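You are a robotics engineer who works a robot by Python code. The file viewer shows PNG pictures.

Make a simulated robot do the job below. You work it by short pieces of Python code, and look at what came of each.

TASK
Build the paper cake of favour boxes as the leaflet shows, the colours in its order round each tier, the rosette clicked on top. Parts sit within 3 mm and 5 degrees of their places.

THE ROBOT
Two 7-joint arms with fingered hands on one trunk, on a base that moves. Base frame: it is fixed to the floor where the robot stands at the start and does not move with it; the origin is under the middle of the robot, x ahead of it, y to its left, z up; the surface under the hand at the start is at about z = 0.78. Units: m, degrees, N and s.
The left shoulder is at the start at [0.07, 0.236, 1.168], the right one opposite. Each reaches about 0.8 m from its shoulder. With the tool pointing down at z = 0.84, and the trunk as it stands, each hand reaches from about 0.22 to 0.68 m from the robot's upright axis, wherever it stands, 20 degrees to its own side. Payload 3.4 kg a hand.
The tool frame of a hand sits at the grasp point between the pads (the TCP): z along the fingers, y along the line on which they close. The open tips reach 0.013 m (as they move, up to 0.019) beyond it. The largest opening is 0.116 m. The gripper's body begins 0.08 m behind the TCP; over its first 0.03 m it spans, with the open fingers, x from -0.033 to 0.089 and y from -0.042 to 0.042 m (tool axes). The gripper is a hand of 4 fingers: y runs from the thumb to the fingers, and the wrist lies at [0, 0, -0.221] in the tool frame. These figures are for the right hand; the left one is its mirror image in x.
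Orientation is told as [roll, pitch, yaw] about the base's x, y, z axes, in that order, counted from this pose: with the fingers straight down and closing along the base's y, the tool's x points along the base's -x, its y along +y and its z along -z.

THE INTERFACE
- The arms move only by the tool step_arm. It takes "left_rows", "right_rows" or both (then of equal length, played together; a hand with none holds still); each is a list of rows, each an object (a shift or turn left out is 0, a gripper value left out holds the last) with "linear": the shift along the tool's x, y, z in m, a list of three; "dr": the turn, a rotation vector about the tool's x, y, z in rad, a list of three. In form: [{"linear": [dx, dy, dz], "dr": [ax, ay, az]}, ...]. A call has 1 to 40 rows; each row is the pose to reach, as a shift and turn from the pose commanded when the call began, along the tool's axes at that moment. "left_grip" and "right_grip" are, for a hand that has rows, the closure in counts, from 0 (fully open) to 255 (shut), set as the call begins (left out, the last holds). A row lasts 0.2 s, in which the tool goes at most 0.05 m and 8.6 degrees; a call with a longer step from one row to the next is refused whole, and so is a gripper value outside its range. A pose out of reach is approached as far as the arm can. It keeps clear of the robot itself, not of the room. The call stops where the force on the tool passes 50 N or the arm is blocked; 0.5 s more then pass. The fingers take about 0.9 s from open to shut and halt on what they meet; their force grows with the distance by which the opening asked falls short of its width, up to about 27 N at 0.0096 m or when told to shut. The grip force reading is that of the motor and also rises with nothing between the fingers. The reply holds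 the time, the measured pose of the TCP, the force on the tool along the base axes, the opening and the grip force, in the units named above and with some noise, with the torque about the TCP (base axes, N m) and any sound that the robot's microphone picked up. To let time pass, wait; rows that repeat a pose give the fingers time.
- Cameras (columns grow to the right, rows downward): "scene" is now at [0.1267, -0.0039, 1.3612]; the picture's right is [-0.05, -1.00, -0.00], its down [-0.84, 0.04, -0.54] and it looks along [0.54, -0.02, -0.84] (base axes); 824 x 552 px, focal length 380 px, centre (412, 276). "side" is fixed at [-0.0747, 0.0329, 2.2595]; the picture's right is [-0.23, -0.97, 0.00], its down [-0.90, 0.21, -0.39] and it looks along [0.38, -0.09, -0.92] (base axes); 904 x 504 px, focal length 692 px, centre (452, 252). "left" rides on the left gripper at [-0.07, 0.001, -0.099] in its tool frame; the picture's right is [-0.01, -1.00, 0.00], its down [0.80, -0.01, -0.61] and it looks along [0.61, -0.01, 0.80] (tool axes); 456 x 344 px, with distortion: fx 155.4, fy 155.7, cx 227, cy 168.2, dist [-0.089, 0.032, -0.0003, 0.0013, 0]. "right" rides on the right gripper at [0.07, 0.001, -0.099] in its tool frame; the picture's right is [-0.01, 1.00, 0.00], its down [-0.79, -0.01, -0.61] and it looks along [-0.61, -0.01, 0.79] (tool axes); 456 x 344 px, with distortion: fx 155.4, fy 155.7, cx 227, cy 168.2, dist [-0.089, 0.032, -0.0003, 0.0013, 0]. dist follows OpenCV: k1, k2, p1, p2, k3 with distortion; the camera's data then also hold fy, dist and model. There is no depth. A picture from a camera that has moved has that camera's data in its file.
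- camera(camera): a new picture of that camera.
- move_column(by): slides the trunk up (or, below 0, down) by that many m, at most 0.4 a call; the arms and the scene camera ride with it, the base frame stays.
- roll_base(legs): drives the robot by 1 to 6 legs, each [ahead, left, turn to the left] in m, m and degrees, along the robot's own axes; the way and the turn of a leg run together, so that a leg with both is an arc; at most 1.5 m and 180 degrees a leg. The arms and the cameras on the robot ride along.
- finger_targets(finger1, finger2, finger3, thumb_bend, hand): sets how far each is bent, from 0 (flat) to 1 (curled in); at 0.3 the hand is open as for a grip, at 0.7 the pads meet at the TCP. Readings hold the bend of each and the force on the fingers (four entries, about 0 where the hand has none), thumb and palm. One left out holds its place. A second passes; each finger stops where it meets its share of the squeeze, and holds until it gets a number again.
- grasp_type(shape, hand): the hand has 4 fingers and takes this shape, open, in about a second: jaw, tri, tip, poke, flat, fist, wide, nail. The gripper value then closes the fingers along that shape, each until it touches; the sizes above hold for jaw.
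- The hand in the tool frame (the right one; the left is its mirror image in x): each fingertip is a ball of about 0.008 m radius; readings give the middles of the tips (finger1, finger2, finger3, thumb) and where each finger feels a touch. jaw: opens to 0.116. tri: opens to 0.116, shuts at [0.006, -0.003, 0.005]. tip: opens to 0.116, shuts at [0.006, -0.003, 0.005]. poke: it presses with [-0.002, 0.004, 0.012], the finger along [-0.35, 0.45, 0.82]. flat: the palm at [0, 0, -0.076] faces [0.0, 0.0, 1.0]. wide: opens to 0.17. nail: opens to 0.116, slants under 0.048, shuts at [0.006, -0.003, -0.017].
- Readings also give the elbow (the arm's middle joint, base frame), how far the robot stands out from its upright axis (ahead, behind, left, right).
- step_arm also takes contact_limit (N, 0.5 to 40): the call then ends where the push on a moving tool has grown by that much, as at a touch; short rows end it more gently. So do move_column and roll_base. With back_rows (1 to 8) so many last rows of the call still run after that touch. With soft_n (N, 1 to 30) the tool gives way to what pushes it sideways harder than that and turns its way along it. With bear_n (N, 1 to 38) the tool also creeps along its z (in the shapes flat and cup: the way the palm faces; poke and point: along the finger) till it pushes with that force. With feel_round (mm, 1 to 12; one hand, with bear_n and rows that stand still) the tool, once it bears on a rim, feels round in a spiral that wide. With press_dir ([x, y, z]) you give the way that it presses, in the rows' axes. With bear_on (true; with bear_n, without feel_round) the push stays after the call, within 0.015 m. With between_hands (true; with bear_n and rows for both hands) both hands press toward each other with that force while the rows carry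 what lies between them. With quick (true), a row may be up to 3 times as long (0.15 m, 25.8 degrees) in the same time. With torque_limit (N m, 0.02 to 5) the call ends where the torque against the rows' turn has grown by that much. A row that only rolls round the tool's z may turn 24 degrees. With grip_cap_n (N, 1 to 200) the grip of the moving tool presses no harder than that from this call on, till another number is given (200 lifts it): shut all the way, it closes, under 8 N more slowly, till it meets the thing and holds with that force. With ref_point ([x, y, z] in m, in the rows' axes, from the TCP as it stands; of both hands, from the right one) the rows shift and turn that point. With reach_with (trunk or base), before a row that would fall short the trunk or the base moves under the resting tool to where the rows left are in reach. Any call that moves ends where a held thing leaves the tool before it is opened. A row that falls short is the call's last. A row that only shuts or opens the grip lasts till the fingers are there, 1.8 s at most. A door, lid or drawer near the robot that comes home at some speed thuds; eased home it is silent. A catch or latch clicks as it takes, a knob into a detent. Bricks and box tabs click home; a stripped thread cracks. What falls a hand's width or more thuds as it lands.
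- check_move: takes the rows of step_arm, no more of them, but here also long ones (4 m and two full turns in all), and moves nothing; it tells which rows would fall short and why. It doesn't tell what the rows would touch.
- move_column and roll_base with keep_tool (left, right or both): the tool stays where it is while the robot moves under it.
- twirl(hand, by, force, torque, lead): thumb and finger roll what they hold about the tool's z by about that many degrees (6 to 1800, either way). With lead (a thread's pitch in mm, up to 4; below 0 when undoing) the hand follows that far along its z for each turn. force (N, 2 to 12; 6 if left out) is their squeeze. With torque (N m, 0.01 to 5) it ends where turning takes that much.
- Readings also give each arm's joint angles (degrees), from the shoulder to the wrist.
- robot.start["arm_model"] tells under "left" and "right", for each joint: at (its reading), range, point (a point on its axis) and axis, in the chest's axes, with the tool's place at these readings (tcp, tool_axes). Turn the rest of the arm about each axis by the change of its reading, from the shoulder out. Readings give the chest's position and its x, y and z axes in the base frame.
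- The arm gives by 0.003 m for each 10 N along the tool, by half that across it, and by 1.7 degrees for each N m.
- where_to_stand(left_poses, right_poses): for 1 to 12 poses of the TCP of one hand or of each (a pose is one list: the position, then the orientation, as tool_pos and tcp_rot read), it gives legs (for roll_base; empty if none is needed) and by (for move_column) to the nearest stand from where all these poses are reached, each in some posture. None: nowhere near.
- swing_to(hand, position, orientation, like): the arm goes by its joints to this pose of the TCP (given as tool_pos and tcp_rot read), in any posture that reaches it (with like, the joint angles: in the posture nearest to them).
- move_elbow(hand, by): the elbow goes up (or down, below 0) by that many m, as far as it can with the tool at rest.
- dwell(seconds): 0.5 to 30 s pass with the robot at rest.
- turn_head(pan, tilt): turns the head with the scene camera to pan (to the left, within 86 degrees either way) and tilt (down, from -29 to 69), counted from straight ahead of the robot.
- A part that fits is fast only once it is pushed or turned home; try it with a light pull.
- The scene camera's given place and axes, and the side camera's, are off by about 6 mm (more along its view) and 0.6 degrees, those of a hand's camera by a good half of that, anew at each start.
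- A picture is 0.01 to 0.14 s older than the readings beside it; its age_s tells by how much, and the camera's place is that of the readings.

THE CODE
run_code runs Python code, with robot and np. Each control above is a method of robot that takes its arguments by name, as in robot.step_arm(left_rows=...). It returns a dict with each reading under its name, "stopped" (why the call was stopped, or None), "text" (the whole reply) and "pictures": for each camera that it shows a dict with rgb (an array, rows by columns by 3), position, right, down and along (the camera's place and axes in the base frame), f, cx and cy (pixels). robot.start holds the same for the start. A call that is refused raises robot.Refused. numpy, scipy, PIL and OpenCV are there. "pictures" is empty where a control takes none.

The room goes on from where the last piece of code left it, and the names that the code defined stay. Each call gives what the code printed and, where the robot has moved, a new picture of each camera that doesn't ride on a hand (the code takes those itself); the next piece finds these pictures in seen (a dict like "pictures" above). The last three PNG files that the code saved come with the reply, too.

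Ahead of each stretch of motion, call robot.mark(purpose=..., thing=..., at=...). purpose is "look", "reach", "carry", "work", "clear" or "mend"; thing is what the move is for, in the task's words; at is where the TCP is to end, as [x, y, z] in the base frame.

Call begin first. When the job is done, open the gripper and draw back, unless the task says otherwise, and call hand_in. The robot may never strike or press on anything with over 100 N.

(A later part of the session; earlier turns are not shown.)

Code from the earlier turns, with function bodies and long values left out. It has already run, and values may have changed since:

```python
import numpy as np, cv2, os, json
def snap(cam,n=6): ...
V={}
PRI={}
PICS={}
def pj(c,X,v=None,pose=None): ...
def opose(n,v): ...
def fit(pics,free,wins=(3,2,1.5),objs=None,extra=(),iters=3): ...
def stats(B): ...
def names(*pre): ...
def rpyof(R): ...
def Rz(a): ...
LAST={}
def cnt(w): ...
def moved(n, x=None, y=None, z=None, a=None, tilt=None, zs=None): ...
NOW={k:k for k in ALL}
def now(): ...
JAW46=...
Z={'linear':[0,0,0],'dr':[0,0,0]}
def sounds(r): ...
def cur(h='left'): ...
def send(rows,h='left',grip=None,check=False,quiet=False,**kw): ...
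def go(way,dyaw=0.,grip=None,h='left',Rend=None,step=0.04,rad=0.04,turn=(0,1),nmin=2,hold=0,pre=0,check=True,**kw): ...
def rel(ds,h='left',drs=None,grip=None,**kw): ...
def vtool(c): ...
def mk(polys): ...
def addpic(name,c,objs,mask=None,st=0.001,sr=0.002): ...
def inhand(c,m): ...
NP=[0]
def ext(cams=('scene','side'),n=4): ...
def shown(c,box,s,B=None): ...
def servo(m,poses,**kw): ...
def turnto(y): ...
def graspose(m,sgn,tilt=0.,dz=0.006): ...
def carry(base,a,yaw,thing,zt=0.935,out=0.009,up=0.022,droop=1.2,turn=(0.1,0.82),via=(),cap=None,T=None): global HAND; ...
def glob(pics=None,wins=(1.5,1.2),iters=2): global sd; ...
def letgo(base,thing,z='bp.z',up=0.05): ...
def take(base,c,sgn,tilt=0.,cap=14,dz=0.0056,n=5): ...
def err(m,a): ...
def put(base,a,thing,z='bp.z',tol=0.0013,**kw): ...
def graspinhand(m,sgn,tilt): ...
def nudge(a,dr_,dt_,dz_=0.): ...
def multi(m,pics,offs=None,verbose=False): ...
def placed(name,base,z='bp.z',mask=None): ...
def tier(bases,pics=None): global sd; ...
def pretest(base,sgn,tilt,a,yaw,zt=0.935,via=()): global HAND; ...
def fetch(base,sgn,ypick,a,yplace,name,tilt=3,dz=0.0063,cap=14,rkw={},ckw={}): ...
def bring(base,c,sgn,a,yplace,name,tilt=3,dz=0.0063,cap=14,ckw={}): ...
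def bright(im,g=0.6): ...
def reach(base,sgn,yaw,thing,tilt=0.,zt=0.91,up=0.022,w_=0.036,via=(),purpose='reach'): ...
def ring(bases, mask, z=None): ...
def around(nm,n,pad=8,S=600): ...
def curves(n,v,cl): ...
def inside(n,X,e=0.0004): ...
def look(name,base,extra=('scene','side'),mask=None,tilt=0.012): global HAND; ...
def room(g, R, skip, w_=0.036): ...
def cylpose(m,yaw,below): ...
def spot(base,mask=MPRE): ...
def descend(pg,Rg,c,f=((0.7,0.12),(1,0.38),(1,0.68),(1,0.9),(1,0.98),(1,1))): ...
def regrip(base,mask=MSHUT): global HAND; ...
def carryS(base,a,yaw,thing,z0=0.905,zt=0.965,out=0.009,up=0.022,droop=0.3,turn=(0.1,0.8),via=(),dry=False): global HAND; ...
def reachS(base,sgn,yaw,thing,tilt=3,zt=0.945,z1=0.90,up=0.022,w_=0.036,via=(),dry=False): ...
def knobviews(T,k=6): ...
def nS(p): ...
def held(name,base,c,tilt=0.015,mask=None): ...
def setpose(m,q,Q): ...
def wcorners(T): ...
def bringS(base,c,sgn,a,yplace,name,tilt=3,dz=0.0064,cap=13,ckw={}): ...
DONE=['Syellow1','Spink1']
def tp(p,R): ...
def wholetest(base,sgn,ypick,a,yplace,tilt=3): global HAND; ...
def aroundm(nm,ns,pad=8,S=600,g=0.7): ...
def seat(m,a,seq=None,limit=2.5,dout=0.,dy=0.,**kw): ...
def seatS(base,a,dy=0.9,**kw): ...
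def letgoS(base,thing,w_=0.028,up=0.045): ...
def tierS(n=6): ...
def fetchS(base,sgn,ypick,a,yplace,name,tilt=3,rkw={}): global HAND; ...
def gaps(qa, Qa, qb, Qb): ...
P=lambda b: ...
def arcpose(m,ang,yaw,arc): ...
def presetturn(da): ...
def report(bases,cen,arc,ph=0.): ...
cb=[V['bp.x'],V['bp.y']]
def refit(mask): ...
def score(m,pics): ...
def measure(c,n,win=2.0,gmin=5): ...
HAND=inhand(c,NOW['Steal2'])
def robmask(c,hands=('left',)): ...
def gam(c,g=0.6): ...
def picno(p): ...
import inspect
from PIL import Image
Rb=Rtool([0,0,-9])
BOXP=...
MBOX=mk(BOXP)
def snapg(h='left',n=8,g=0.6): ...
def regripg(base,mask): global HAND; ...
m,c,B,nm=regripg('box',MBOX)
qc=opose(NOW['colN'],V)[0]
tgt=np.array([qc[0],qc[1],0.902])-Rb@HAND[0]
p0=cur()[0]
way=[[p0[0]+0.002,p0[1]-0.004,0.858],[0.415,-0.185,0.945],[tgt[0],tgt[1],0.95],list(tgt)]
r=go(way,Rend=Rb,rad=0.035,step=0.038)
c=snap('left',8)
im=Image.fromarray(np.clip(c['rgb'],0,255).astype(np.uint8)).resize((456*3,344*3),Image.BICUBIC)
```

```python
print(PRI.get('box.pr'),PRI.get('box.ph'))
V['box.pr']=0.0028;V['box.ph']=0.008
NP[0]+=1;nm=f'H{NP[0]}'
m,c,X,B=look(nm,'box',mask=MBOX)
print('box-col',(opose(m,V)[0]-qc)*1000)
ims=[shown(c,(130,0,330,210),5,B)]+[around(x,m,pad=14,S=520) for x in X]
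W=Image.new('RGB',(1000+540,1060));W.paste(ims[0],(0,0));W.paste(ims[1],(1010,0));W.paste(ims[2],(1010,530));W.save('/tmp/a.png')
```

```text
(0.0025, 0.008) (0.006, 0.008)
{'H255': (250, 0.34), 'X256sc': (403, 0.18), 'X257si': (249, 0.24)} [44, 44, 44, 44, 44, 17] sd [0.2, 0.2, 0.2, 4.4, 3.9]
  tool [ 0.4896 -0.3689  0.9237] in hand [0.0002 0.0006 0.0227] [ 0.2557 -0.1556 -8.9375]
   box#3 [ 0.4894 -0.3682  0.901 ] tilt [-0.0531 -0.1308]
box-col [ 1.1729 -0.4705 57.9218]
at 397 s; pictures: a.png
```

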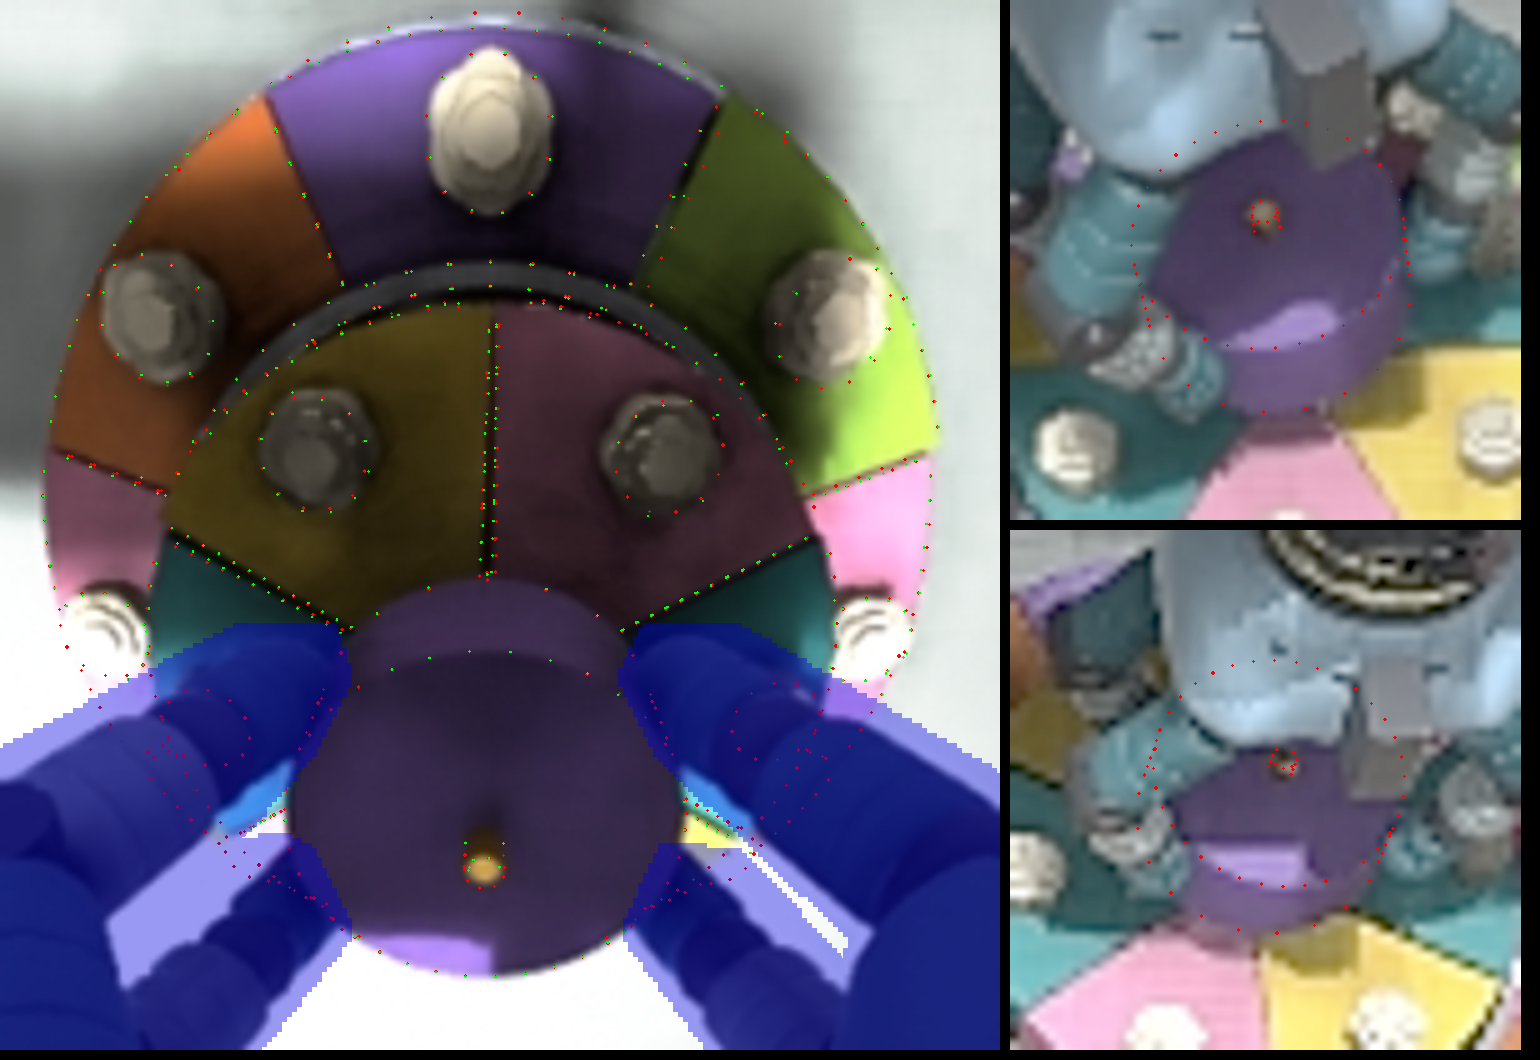

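```python
Q=opose(m,V)[1];a=np.degrees(np.arctan2(Q[1,0],Q[0,0]));Qd=Rz(a)
cen=np.array([0.4882,-0.3680])
r=servo(m,[(np.array([*cen,z]),Qd) for z in(0.8995,0.897,0.8957,0.8955)])
NP[0]+=1;nm=f'H{NP[0]}'
m,c,X,B=look(nm,'box',mask=MBOX)
print('box-col',(opose(m,V)[0]-qc)*1000)
```

```text
t 398.5 pos [0.4887, -0.3685, 0.9181] cmd [ 0.4878 -0.3686  0.9195] rot [0.1, 0.0, -8.9] F [-0.2, 0.2, 0.1] w 0.044 ff [9.9, 10.4, 10.1, 0.0, 10.4, 0.0] q [62.9, 16.5, -81.0, 74.4, -115.4, 83.8, -3.4] 
{'H258': (247, 0.39), 'X259sc': (391, 0.19), 'X260si': (236, 0.26)} [42, 42, 42, 42, 42, 25] sd [0.2, 0.2, 0.2, 4.5, 3.9]
  tool [ 0.4889 -0.3692  0.9185] in hand [0.0003 0.0003 0.0227] [ 0.4343 -0.3934 -8.9088]
   box#4 [ 0.4886 -0.3687  0.8958] tilt [-0.1618 -0.311 ]
box-col [ 0.3578 -0.9327 52.7371]
at 399 s; pictures: scene, side
```

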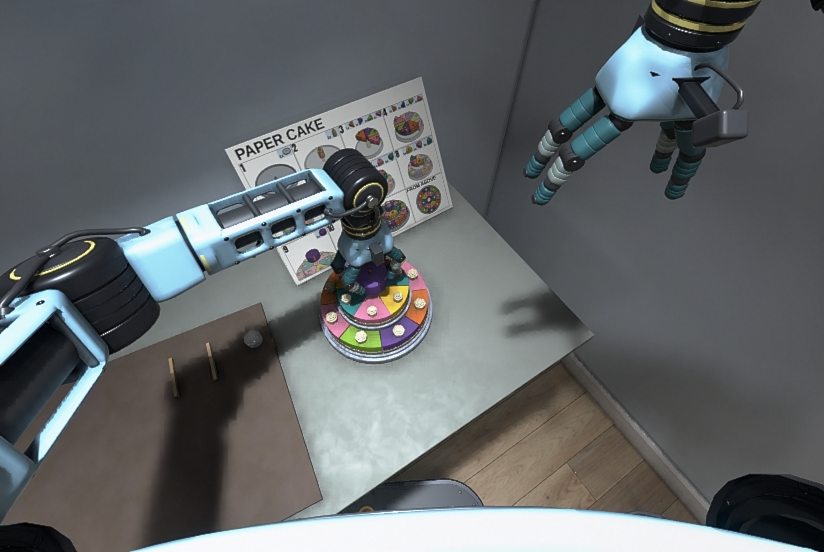

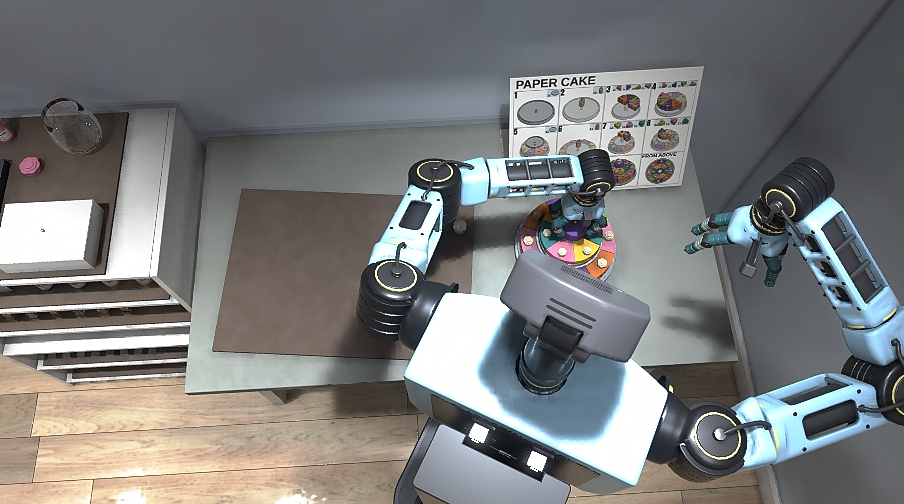

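```python
Q=opose(m,V)[1];Qd=Q.copy()
r=servo(m,[(np.array([*cen,z]),Qd) for z in(0.8948,0.8925,0.8895,0.886,0.883,0.881,0.8798,0.879)],contact_limit=2.5)
print(sounds(r))
NP[0]+=1;nm=f'H{NP[0]}'
m,c,X,B=look(nm,'box',mask=MBOX)
print('box-col',(opose(m,V)[0]-qc)*1000)
ims=[shown(c,(130,0,330,210),5,B)]+[around(x,m,pad=14,S=520) for x in X]
W=Image.new('RGB',(1000+540,1060));W.paste(ims[0],(0,0));W.paste(ims[1],(1010,0));W.paste(ims[2],(1010,530));W.save('/tmp/a.png')
```

```text
t 400.8 pos [0.4869, -0.367, 0.9028] cmd [ 0.4873 -0.3679  0.9027] rot [0.1, 0.0, -8.9] F [0.2, -0.3, 1.0] w 0.044 ff [9.7, 10.9, 10.3, 0.0, 10.9, 0.0] q [61.6, 15.9, -81.9, 72.7, -116.2, 81.9, -3.9] 
[]
{'H261': (206, 0.39), 'X262sc': (358, 0.16), 'X263si': (219, 0.29)} [39, 39, 38, 38, 38, 10] sd [0.2, 0.2, 0.2, 4.5, 4.1]
  tool [ 0.4882 -0.3677  0.9025] in hand [0.0004 0.0004 0.0225] [ 0.4295 -0.6639 -8.8729]
   box#5 [ 0.4878 -0.3672  0.8801] tilt [-0.2888 -0.4747]
box-col [-0.4757  0.5143 36.9942]
at 401 s; pictures: scene, side, a.png
```

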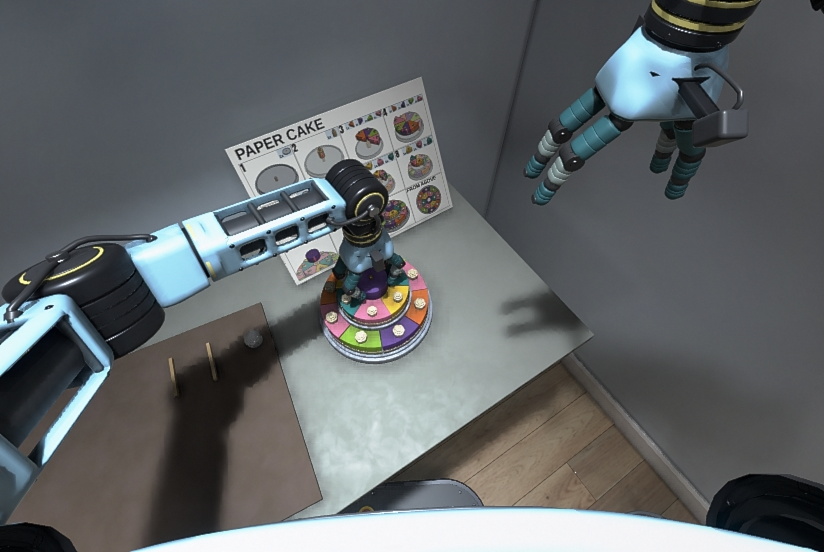

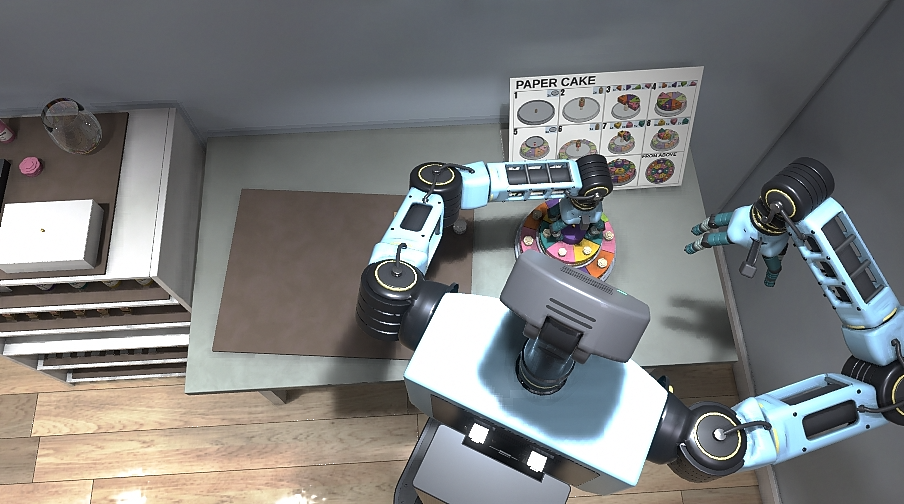

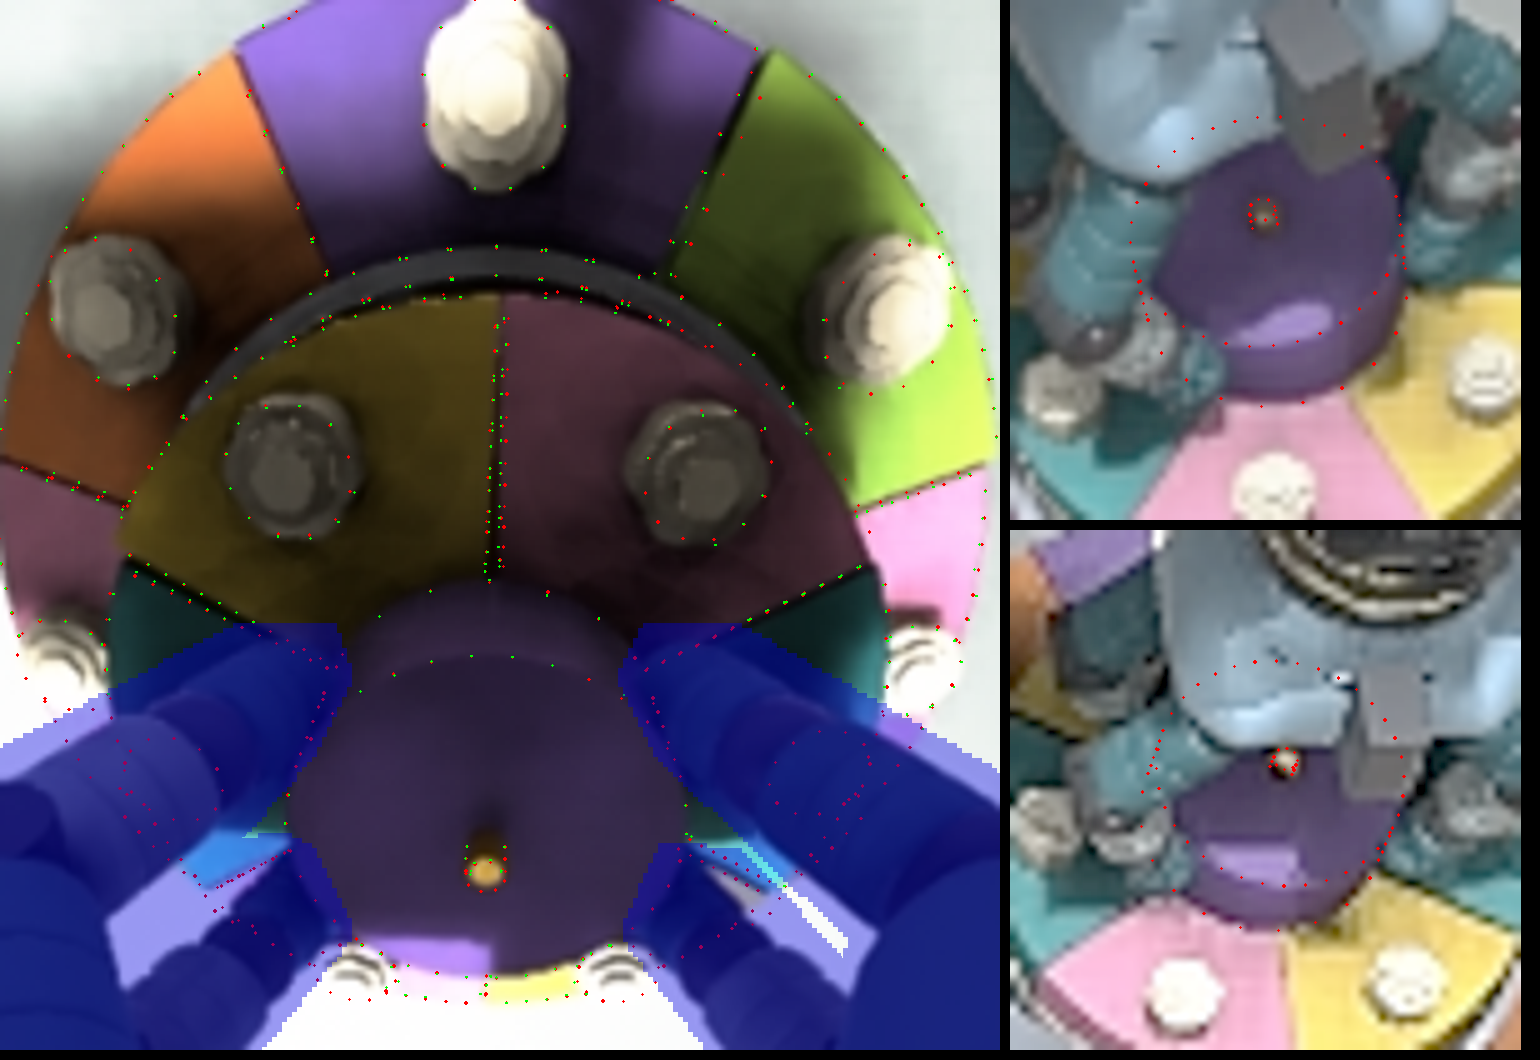

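```python
robot.mark(purpose='work',thing='round box',at=[float(x) for x in cur()[0]+[0,0,-0.001]])
r=rel([[0.0003,-0.0006,-0.0002],[0.0003,-0.0007,-0.0009],[0.0003,-0.0007,-0.0015],[0.0003,-0.0007,-0.0015],[0.0003,-0.0007,-0.0015]],contact_limit=4)
print(sounds(r),r['left_ft_force'])
NP[0]+=1;nm=f'H{NP[0]}'
m,c,X,B=look(nm,'box',mask=MBOX)
print('box-cb',(opose(m,V)[0][:2]-cb)*1000)
```

```text
t 402.4 pos [0.4867, -0.3675, 0.9026] cmd [ 0.4876 -0.3686  0.9012] rot [0.1, 0.0, -8.9] F [-0.8, 0.0, 4.4] w 0.0439 ff [9.9, 11.2, 10.4, 0.0, 11.1, 0.0] q [61.6, 15.7, -81.9, 72.4, -116.2, 81.8, -4.0] 
[] [-0.8, 0.0, 4.4]
{'H264': (207, 0.46), 'X265sc': (360, 0.18), 'X266si': (221, 0.28)} [39, 38, 39, 39, 39, 11] sd [0.2, 0.2, 0.2, 4.6, 4.2]
  tool [ 0.4879 -0.3684  0.9023] in hand [0.0004 0.0005 0.0222] [ 0.4343 -0.749  -8.7887]
   box#6 [ 0.4876 -0.3679  0.8801] tilt [-0.2672 -0.6592]
box-cb [-0.566   0.5554]
at 402 s; pictures: scene, side
```

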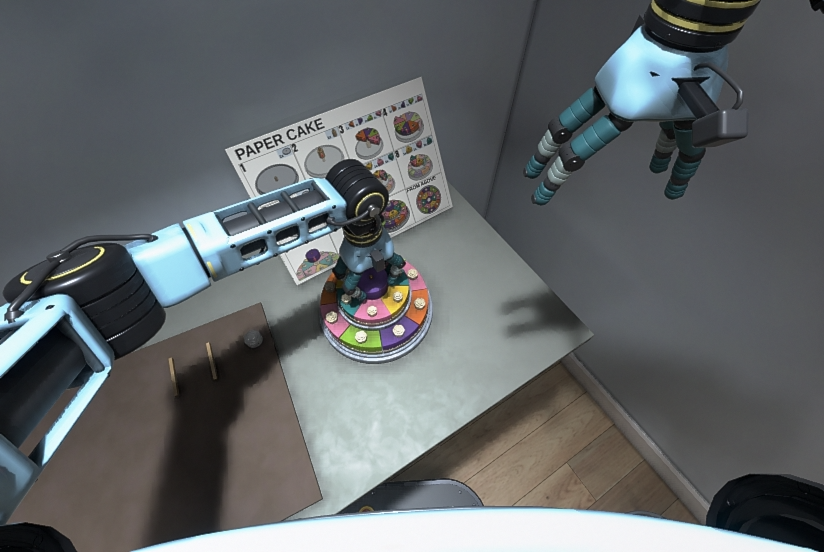

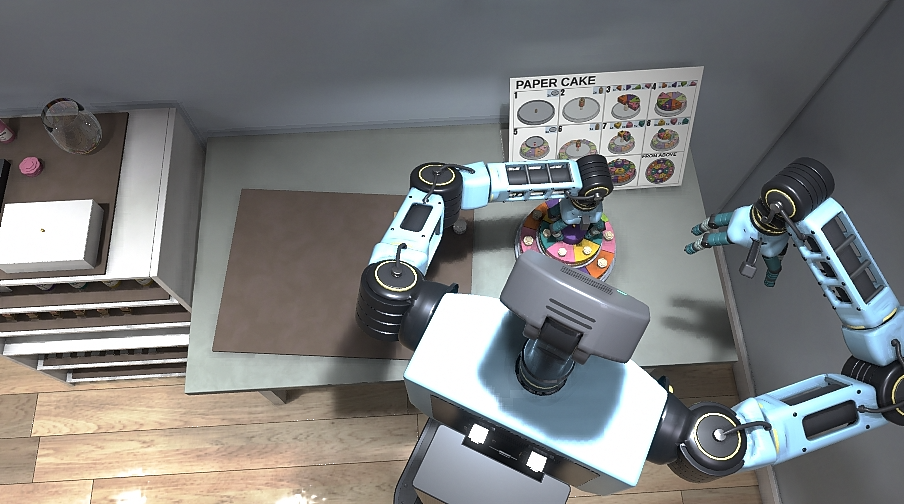

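```python
robot.mark(purpose='clear',thing='round box',at=[float(x) for x in cur()[0]+[0,0,0.045]])
r=rel([[-0.0002,0.0002,z] for z in(0.0009,0.0012,0.0035,0.012,0.026,0.039,0.045)],grip=cnt(0.058))
c=snap('left',8);im=Image.fromarray(np.clip(c['rgb'],0,255).astype(np.uint8)).resize((456*3,344*3),Image.BICUBIC); bright(im,0.8).save('/tmp/a.png')
```

```text
t 404.9 pos [0.4878, -0.3678, 0.9445] cmd [ 0.4874 -0.3684  0.9462] rot [0.1, 0.0, -8.9] F [-0.8, -0.3, 0.1] w 0.0582 ff [0.0, 0.1, 0.0, 0.1, 0.0, 0.0] q [65.0, 17.7, -79.9, 77.9, -113.8, 86.9, -1.9]
at 405 s; pictures: scene, side, a.png
```

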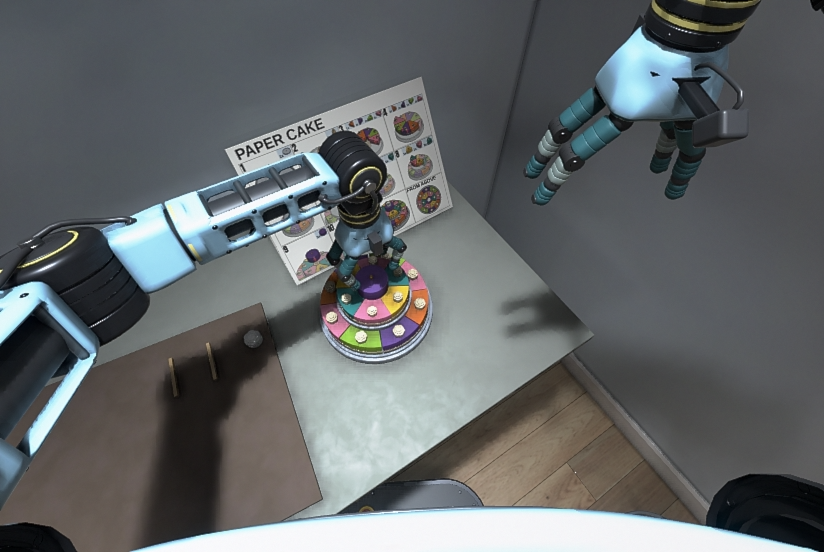

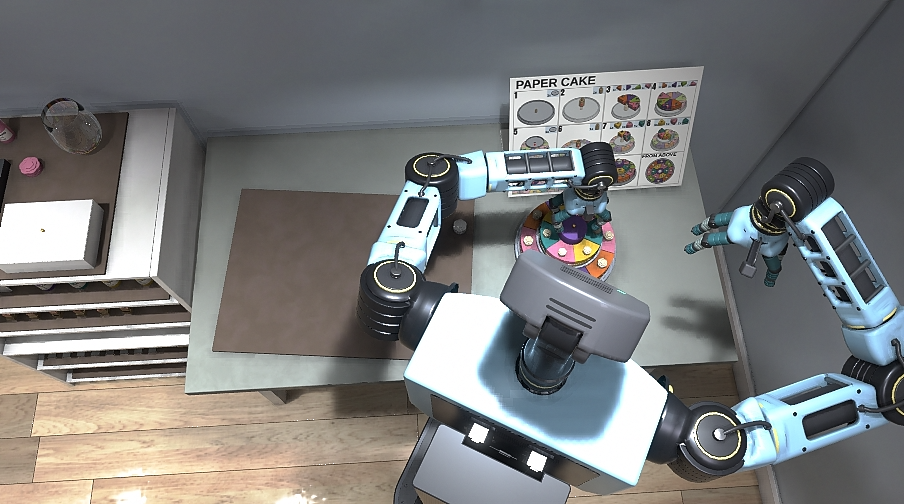

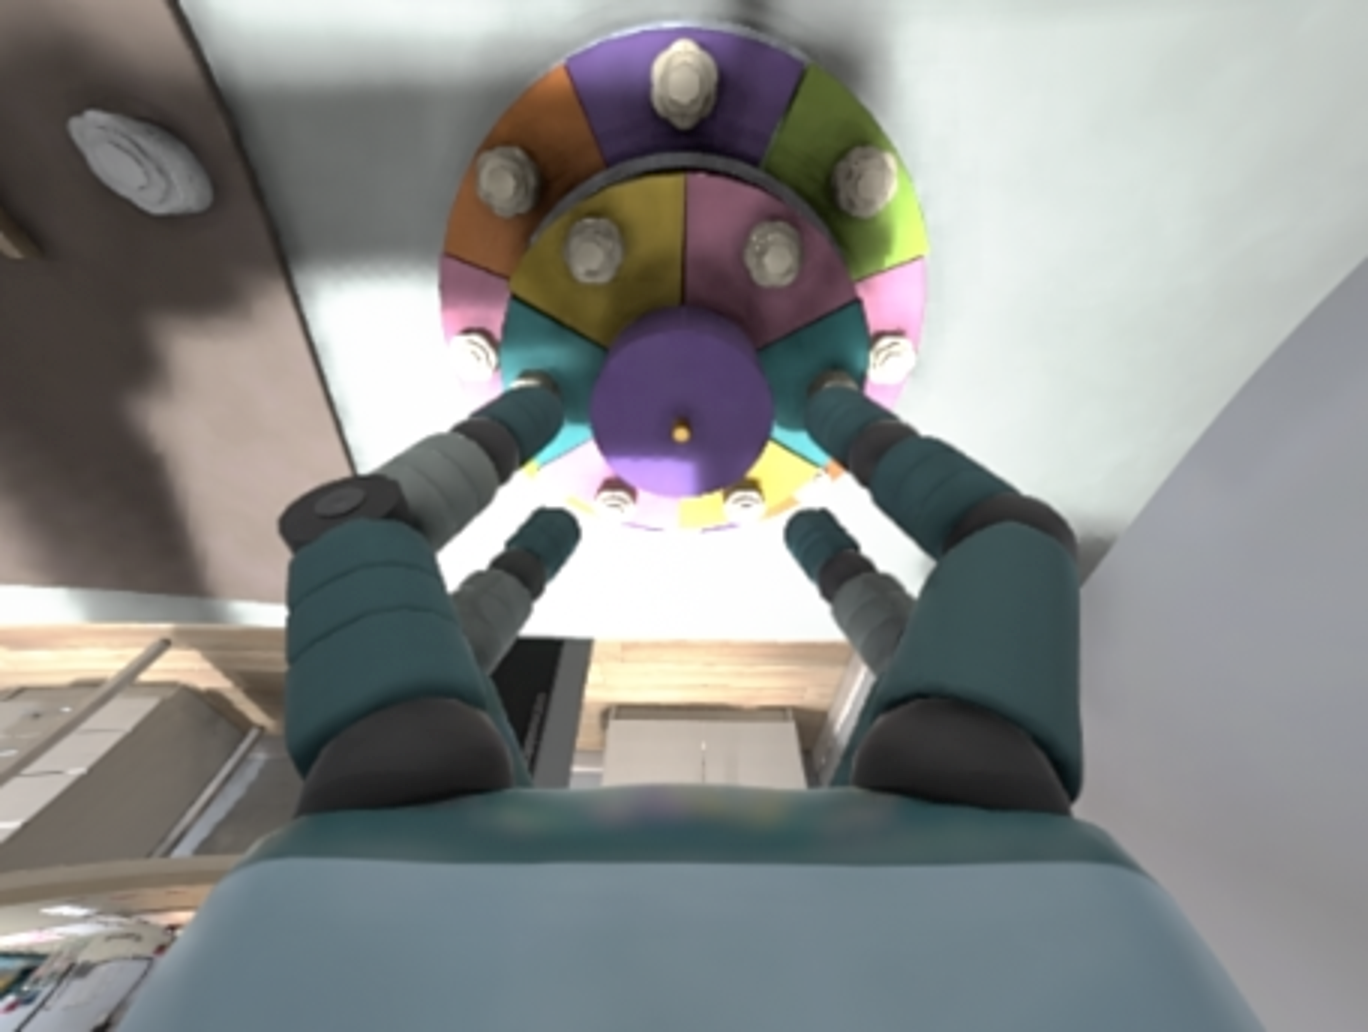

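```python
M58=mk([[(0,1032),(270,820),(275,600),(272,505),(380,450),(505,378),(555,378),(572,410),(550,450),(500,510),(565,500),(590,530),(500,670),(545,780),(820,780),(865,680),(778,540),(790,500),(835,500),(905,590),(915,560),(815,450),(798,405),(810,378),(860,378),(1080,505),(1092,800),(1300,1032)]])
mb=moved(NOW['box'],*opose(NOW['box'],V)[0],0.0,tilt=0.01,zs=0.0007)
NP[0]+=1;nm=f'H{NP[0]}';c=snap('left',12);ms=[moved(NOW[b]) for b in DONE];oth=[moved(NOW['sp'])];addpic(nm,c,now(),mask=M58);X=ext(n=8);pics=[nm]+X
fit(pics,names(*pics),wins=(3,2,1.5),objs=[o for o in now() if o not in ms+oth+[mb]],iters=2)
for m in ms: multi(m,pics)
fit(pics,names(mb,*oth),wins=(2,1.5),objs=oth+[mb],iters=2)
sd,B=fit(pics,names(*ms,*oth,mb,*pics),wins=(1.5,1.2),iters=2);print(stats(B))
print('sp-bp',(opose(oth[0],V)[0][:2]-cb)*1000,'box-bp',(opose(mb,V)[0][:2]-cb)*1000,opose(mb,V)[0],np.degrees([V[mb+'.tx'],V[mb+'.ty']]))
report(DONE,cb,0.0684,0.2)
ims=[shown(c,(130,0,330,210),5,B)]+[around(x,mb,pad=20,S=520) for x in X]
W=Image.new('RGB',(1000+540,1060));W.paste(ims[0],(0,0));W.paste(ims[1],(1010,0));W.paste(ims[2],(1010,530));W.save('/tmp/a.png')
cTop=c;nmTop=nm;XTop=X
```

```text
{'H267': (320, 0.29), 'X268sc': (438, 0.19), 'X269si': (266, 0.26)}
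sp-bp [-0.5943  0.8305] box-bp [-0.841   0.6511] [ 0.4873 -0.3678  0.8798] [ 0.0144 -0.0758]
Syellow1  centroid [-0.5  1. ] |1.1| knob 0.8 apex 2.7 worst corner 2.3 yaw -2.1
Spink1    centroid [-1.  -0.8] |1.3| knob 1.4 apex 1.2 worst corner 1.6 yaw -0.4
Steal1    centroid [-0.1 -2.4] |2.4| knob 2.7 apex 0.7 worst corner 3.2 yaw -2.1
Syellow2  centroid [ 0.4 -1.9] |2.0| knob 2.1 apex 1.3 worst corner 2.3 yaw -0.9
Spink2    centroid [ 1.8 -0. ] |1.8| knob 1.8 apex 1.9 worst corner 2.2 yaw 0.7
Steal2    centroid [0.1 2.3] |2.3| knob 2.3 apex 2.4 worst corner 2.4 yaw -0.1
at 405 s; pictures: a.png
```

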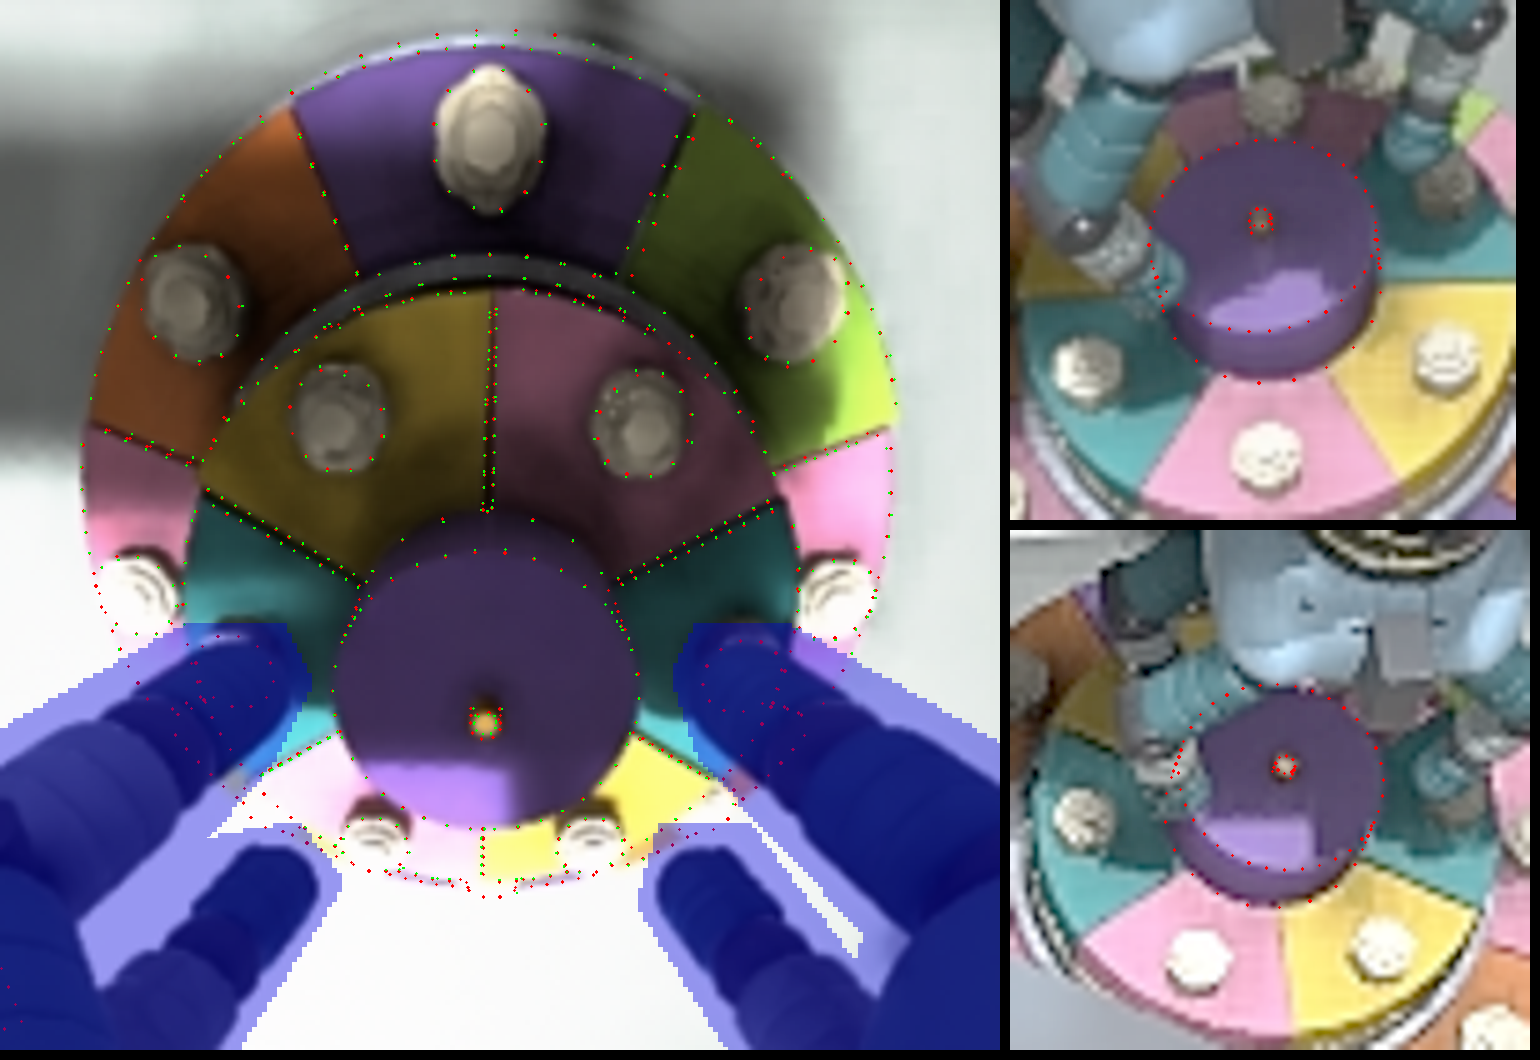

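```python
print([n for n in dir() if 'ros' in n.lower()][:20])
import re
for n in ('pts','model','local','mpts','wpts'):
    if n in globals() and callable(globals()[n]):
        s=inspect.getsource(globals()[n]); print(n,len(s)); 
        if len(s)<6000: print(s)
# closest hand pictures of the rosette so far
q=opose('ros',V)[0]+[0,0,0.008];L=[]
for k,p in PICS.items():
    if k.startswith('H') and 'rgb' in p:
        try:
            u=pj(p,q[None])[0]
            pos=vtool(p)[0];d=np.linalg.norm(pos-q)
            if 10<u[0]<446 and 10<u[1]<200 and 'ros' in p['objs']: L.append((d,k,u))
        except Exception as e: pass
L.sort(key=lambda t:t[0]);print([(round(d,3),k,u.round()) for d,k,u in L[:12]])
W=Image.new('RGB',(4*380,2*380))
for i,(d,k,u) in enumerate(L[:8]):
    b=(int(u[0])-28,int(u[1])-28,int(u[0])+28,int(u[1])+28)
    W.paste(Image.fromarray(PICS[k]['rgb']).crop(b).resize((376,376),Image.BICUBIC),(i%4*380,i//4*380))
W.save('/tmp/a.png')
```

```text
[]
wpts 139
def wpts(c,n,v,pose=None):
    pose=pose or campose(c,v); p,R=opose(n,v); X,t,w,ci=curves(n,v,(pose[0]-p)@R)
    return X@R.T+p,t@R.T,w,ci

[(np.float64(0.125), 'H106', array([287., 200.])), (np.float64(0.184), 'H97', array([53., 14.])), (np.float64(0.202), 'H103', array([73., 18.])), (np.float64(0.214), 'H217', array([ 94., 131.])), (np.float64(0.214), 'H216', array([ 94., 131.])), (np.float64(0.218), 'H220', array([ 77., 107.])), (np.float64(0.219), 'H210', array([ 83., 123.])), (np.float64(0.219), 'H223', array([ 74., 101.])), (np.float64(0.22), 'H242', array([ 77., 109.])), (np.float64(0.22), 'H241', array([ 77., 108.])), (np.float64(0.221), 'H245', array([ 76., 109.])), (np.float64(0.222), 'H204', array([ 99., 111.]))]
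at 405 s; pictures: a.png
```

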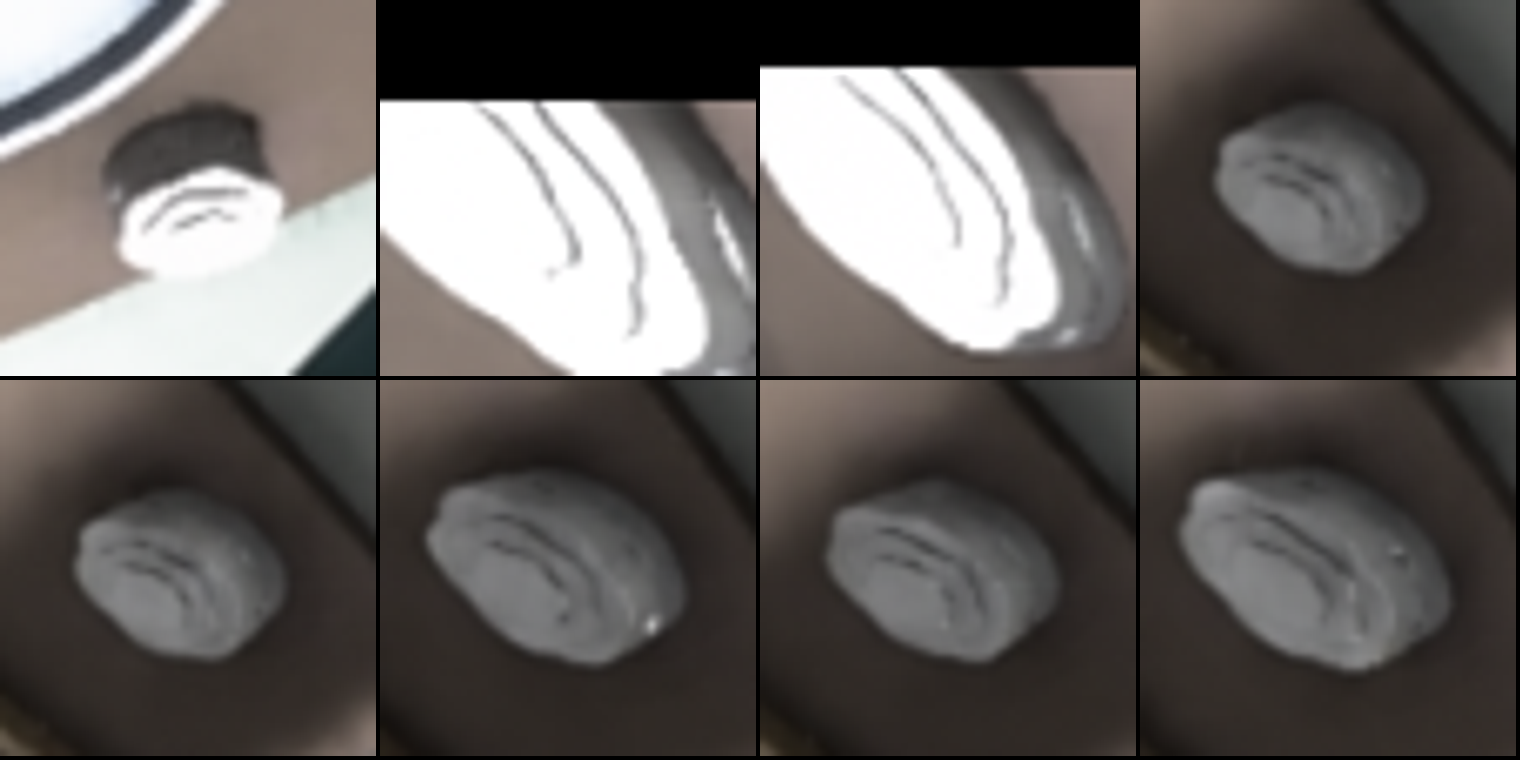

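```python
pg,Rg=cylpose(NOW['ros'],-9,0.005);print(pg,opose(NOW['ros'],V)[0])
robot.mark(purpose='reach',thing='rosette',at=[float(x) for x in pg])
way=[[0.525,-0.27,0.946],[pg[0],pg[1],0.895],[pg[0],pg[1],pg[2]+0.024]]
r=go(way,Rend=Rg,grip=cnt(0.046),rad=0.04,step=0.038)
c=snap('left',8);im=Image.fromarray(np.clip(c['rgb'],0,255).astype(np.uint8)).resize((456*3,344*3),Image.BICUBIC); bright(im,0.8).save('/tmp/a.png')
s=inspect.getsource(curves);i=s.find("'ros'");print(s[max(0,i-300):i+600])
```

```text
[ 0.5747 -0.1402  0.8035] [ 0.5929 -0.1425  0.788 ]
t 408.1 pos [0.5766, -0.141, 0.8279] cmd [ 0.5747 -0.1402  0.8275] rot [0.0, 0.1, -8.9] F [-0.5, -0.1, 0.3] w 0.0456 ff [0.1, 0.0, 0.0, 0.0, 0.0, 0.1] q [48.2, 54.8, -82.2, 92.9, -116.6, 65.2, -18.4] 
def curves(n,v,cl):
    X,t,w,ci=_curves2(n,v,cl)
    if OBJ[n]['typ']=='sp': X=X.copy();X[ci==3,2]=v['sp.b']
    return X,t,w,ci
at 408 s; pictures: scene, side, a.png
```

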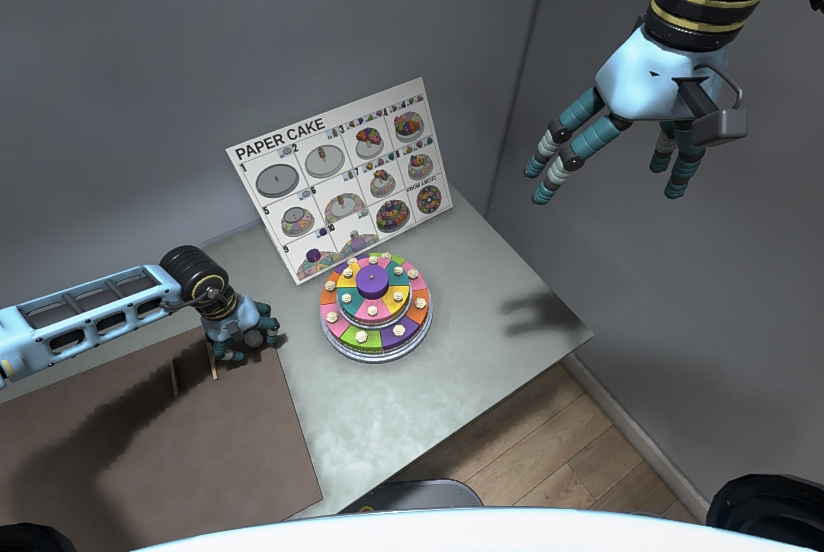

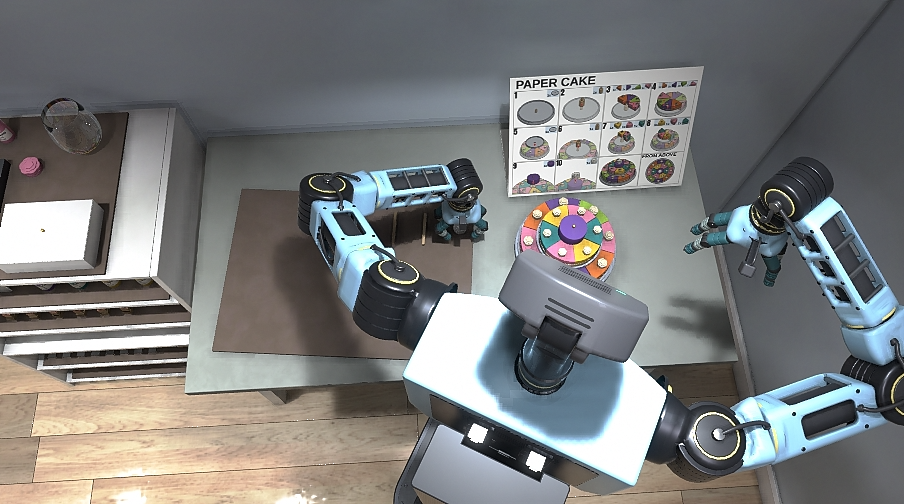

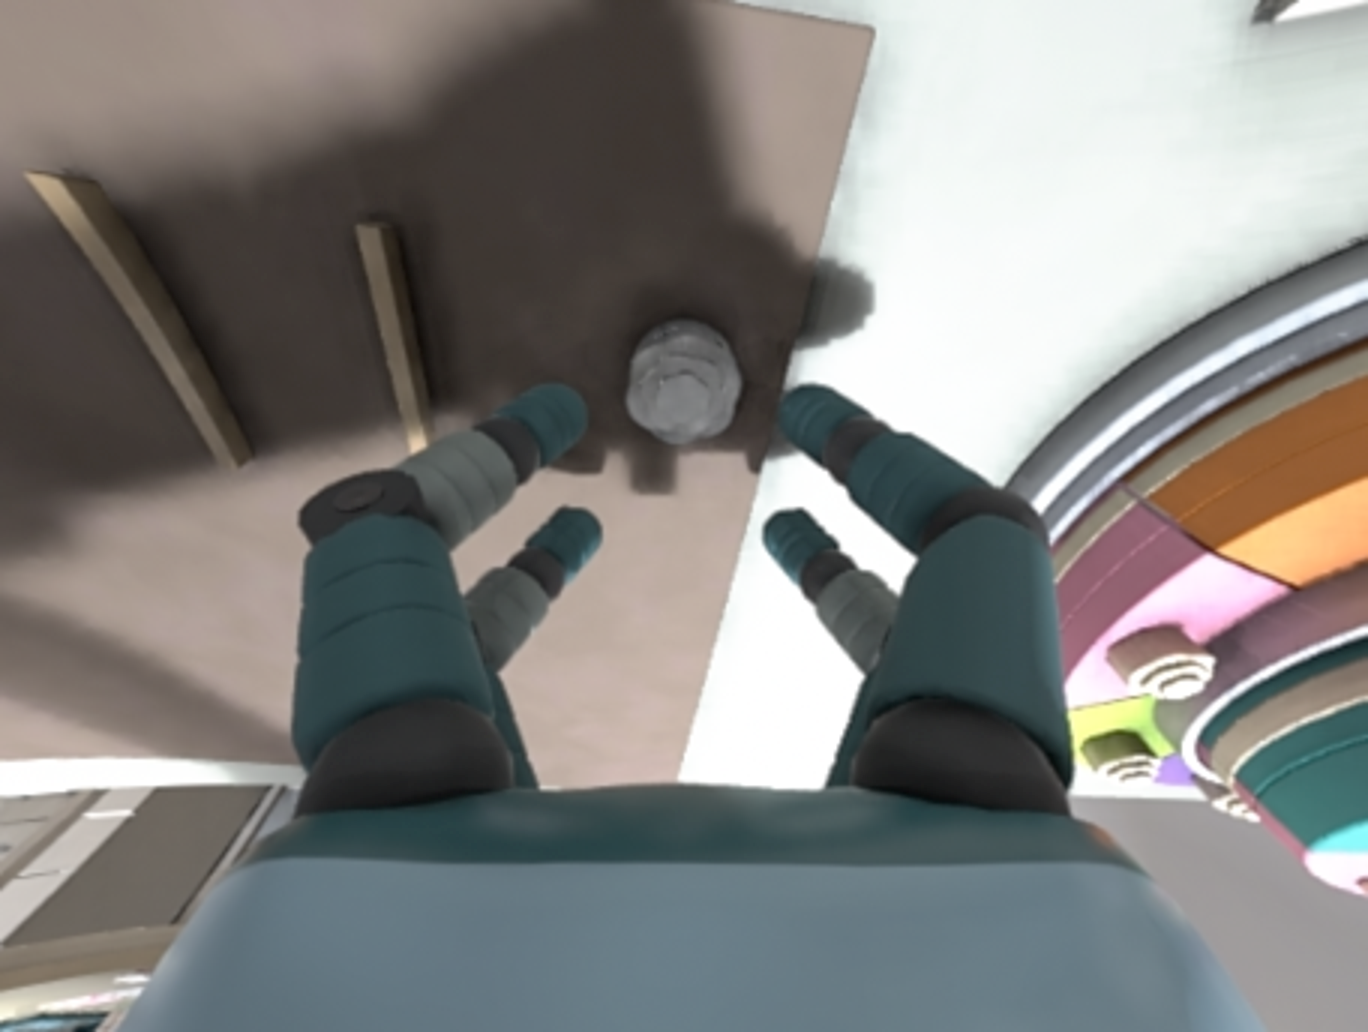

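```python
M46=mk(JAW46)
NP[0]+=1;nm=f'H{NP[0]}';c=snapg(n=12,g=0.7);mr=moved(NOW['ros']);addpic(nm,c,now(),mask=M46)
ms=[moved(NOW[b]) for b in DONE];oth=[moved(NOW['sp'])];mb=moved(NOW['box'],*opose(NOW['box'],V)[0],0.0,tilt=0.01,zs=0.0007)
c['objs']=now();X=ext(n=10)
fit([nm]+X,names(nm,*X),wins=(3,2,1.5),objs=[o for o in now() if o not in ms+oth+[mb,mr]],iters=2)
for m in ms: multi(m,X)
fit([nm]+X,names(mr),wins=(4,2,1.5),objs=[mr],iters=2)
sd,B=fit([nm]+X,names(*ms,*oth,mb,mr,nm,*X),wins=(1.5,1.2),iters=2);print(stats(B))
print('sp-bp',(opose(oth[0],V)[0][:2]-cb)*1000,'box-bp',(opose(mb,V)[0][:2]-cb)*1000,opose(mb,V)[0],np.degrees([V[mb+'.tx'],V[mb+'.ty']]))
report(DONE,cb,0.0684,0.2)
print('ros',opose(mr,V)[0],'in hand',inhand(c,mr)[0],'tool',vtool(c)[0])
ims=[shown(c,(190,90,266,166),13,B)]+[around(x,mb,pad=28,S=520) for x in X]
W=Image.new('RGB',(1000+540,1060));W.paste(ims[0],(0,0));W.paste(ims[1],(1010,0));W.paste(ims[2],(1010,530));W.save('/tmp/a.png')
cR=c;nmR=nm;XR=X
```

```text
{'H270': (89, 0.24), 'X271sc': (529, 0.21), 'X272si': (409, 0.26)}
sp-bp [-0.4043  0.5369] box-bp [-0.4871  0.5891] [ 0.4876 -0.3678  0.8799] [-0.1741 -0.3348]
Syellow1  centroid [-0.2  0.7] |0.7| knob 0.5 apex 2.0 worst corner 1.7 yaw -1.7
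Spink1    centroid [-1.  -0.6] |1.2| knob 1.3 apex 1.0 worst corner 1.9 yaw -1.1
Steal1    centroid [-0.  -2.7] |2.7| knob 3.1 apex 0.4 worst corner 3.8 yaw -2.9
Syellow2  centroid [ 0.5 -1.8] |1.8| knob 1.9 apex 1.5 worst corner 2.0 yaw -0.4
Spink2    centroid [1.8 0.1] |1.8| knob 1.8 apex 1.8 worst corner 1.8 yaw -0.1
Steal2    centroid [0.4 2.5] |2.5| knob 2.5 apex 2.7 worst corner 2.6 yaw -0.2
ros [ 0.5928 -0.1425  0.788 ] in hand [-0.0167  0.      0.039 ] tool [ 0.5763 -0.1401  0.827 ]
at 408 s; pictures: a.png
```

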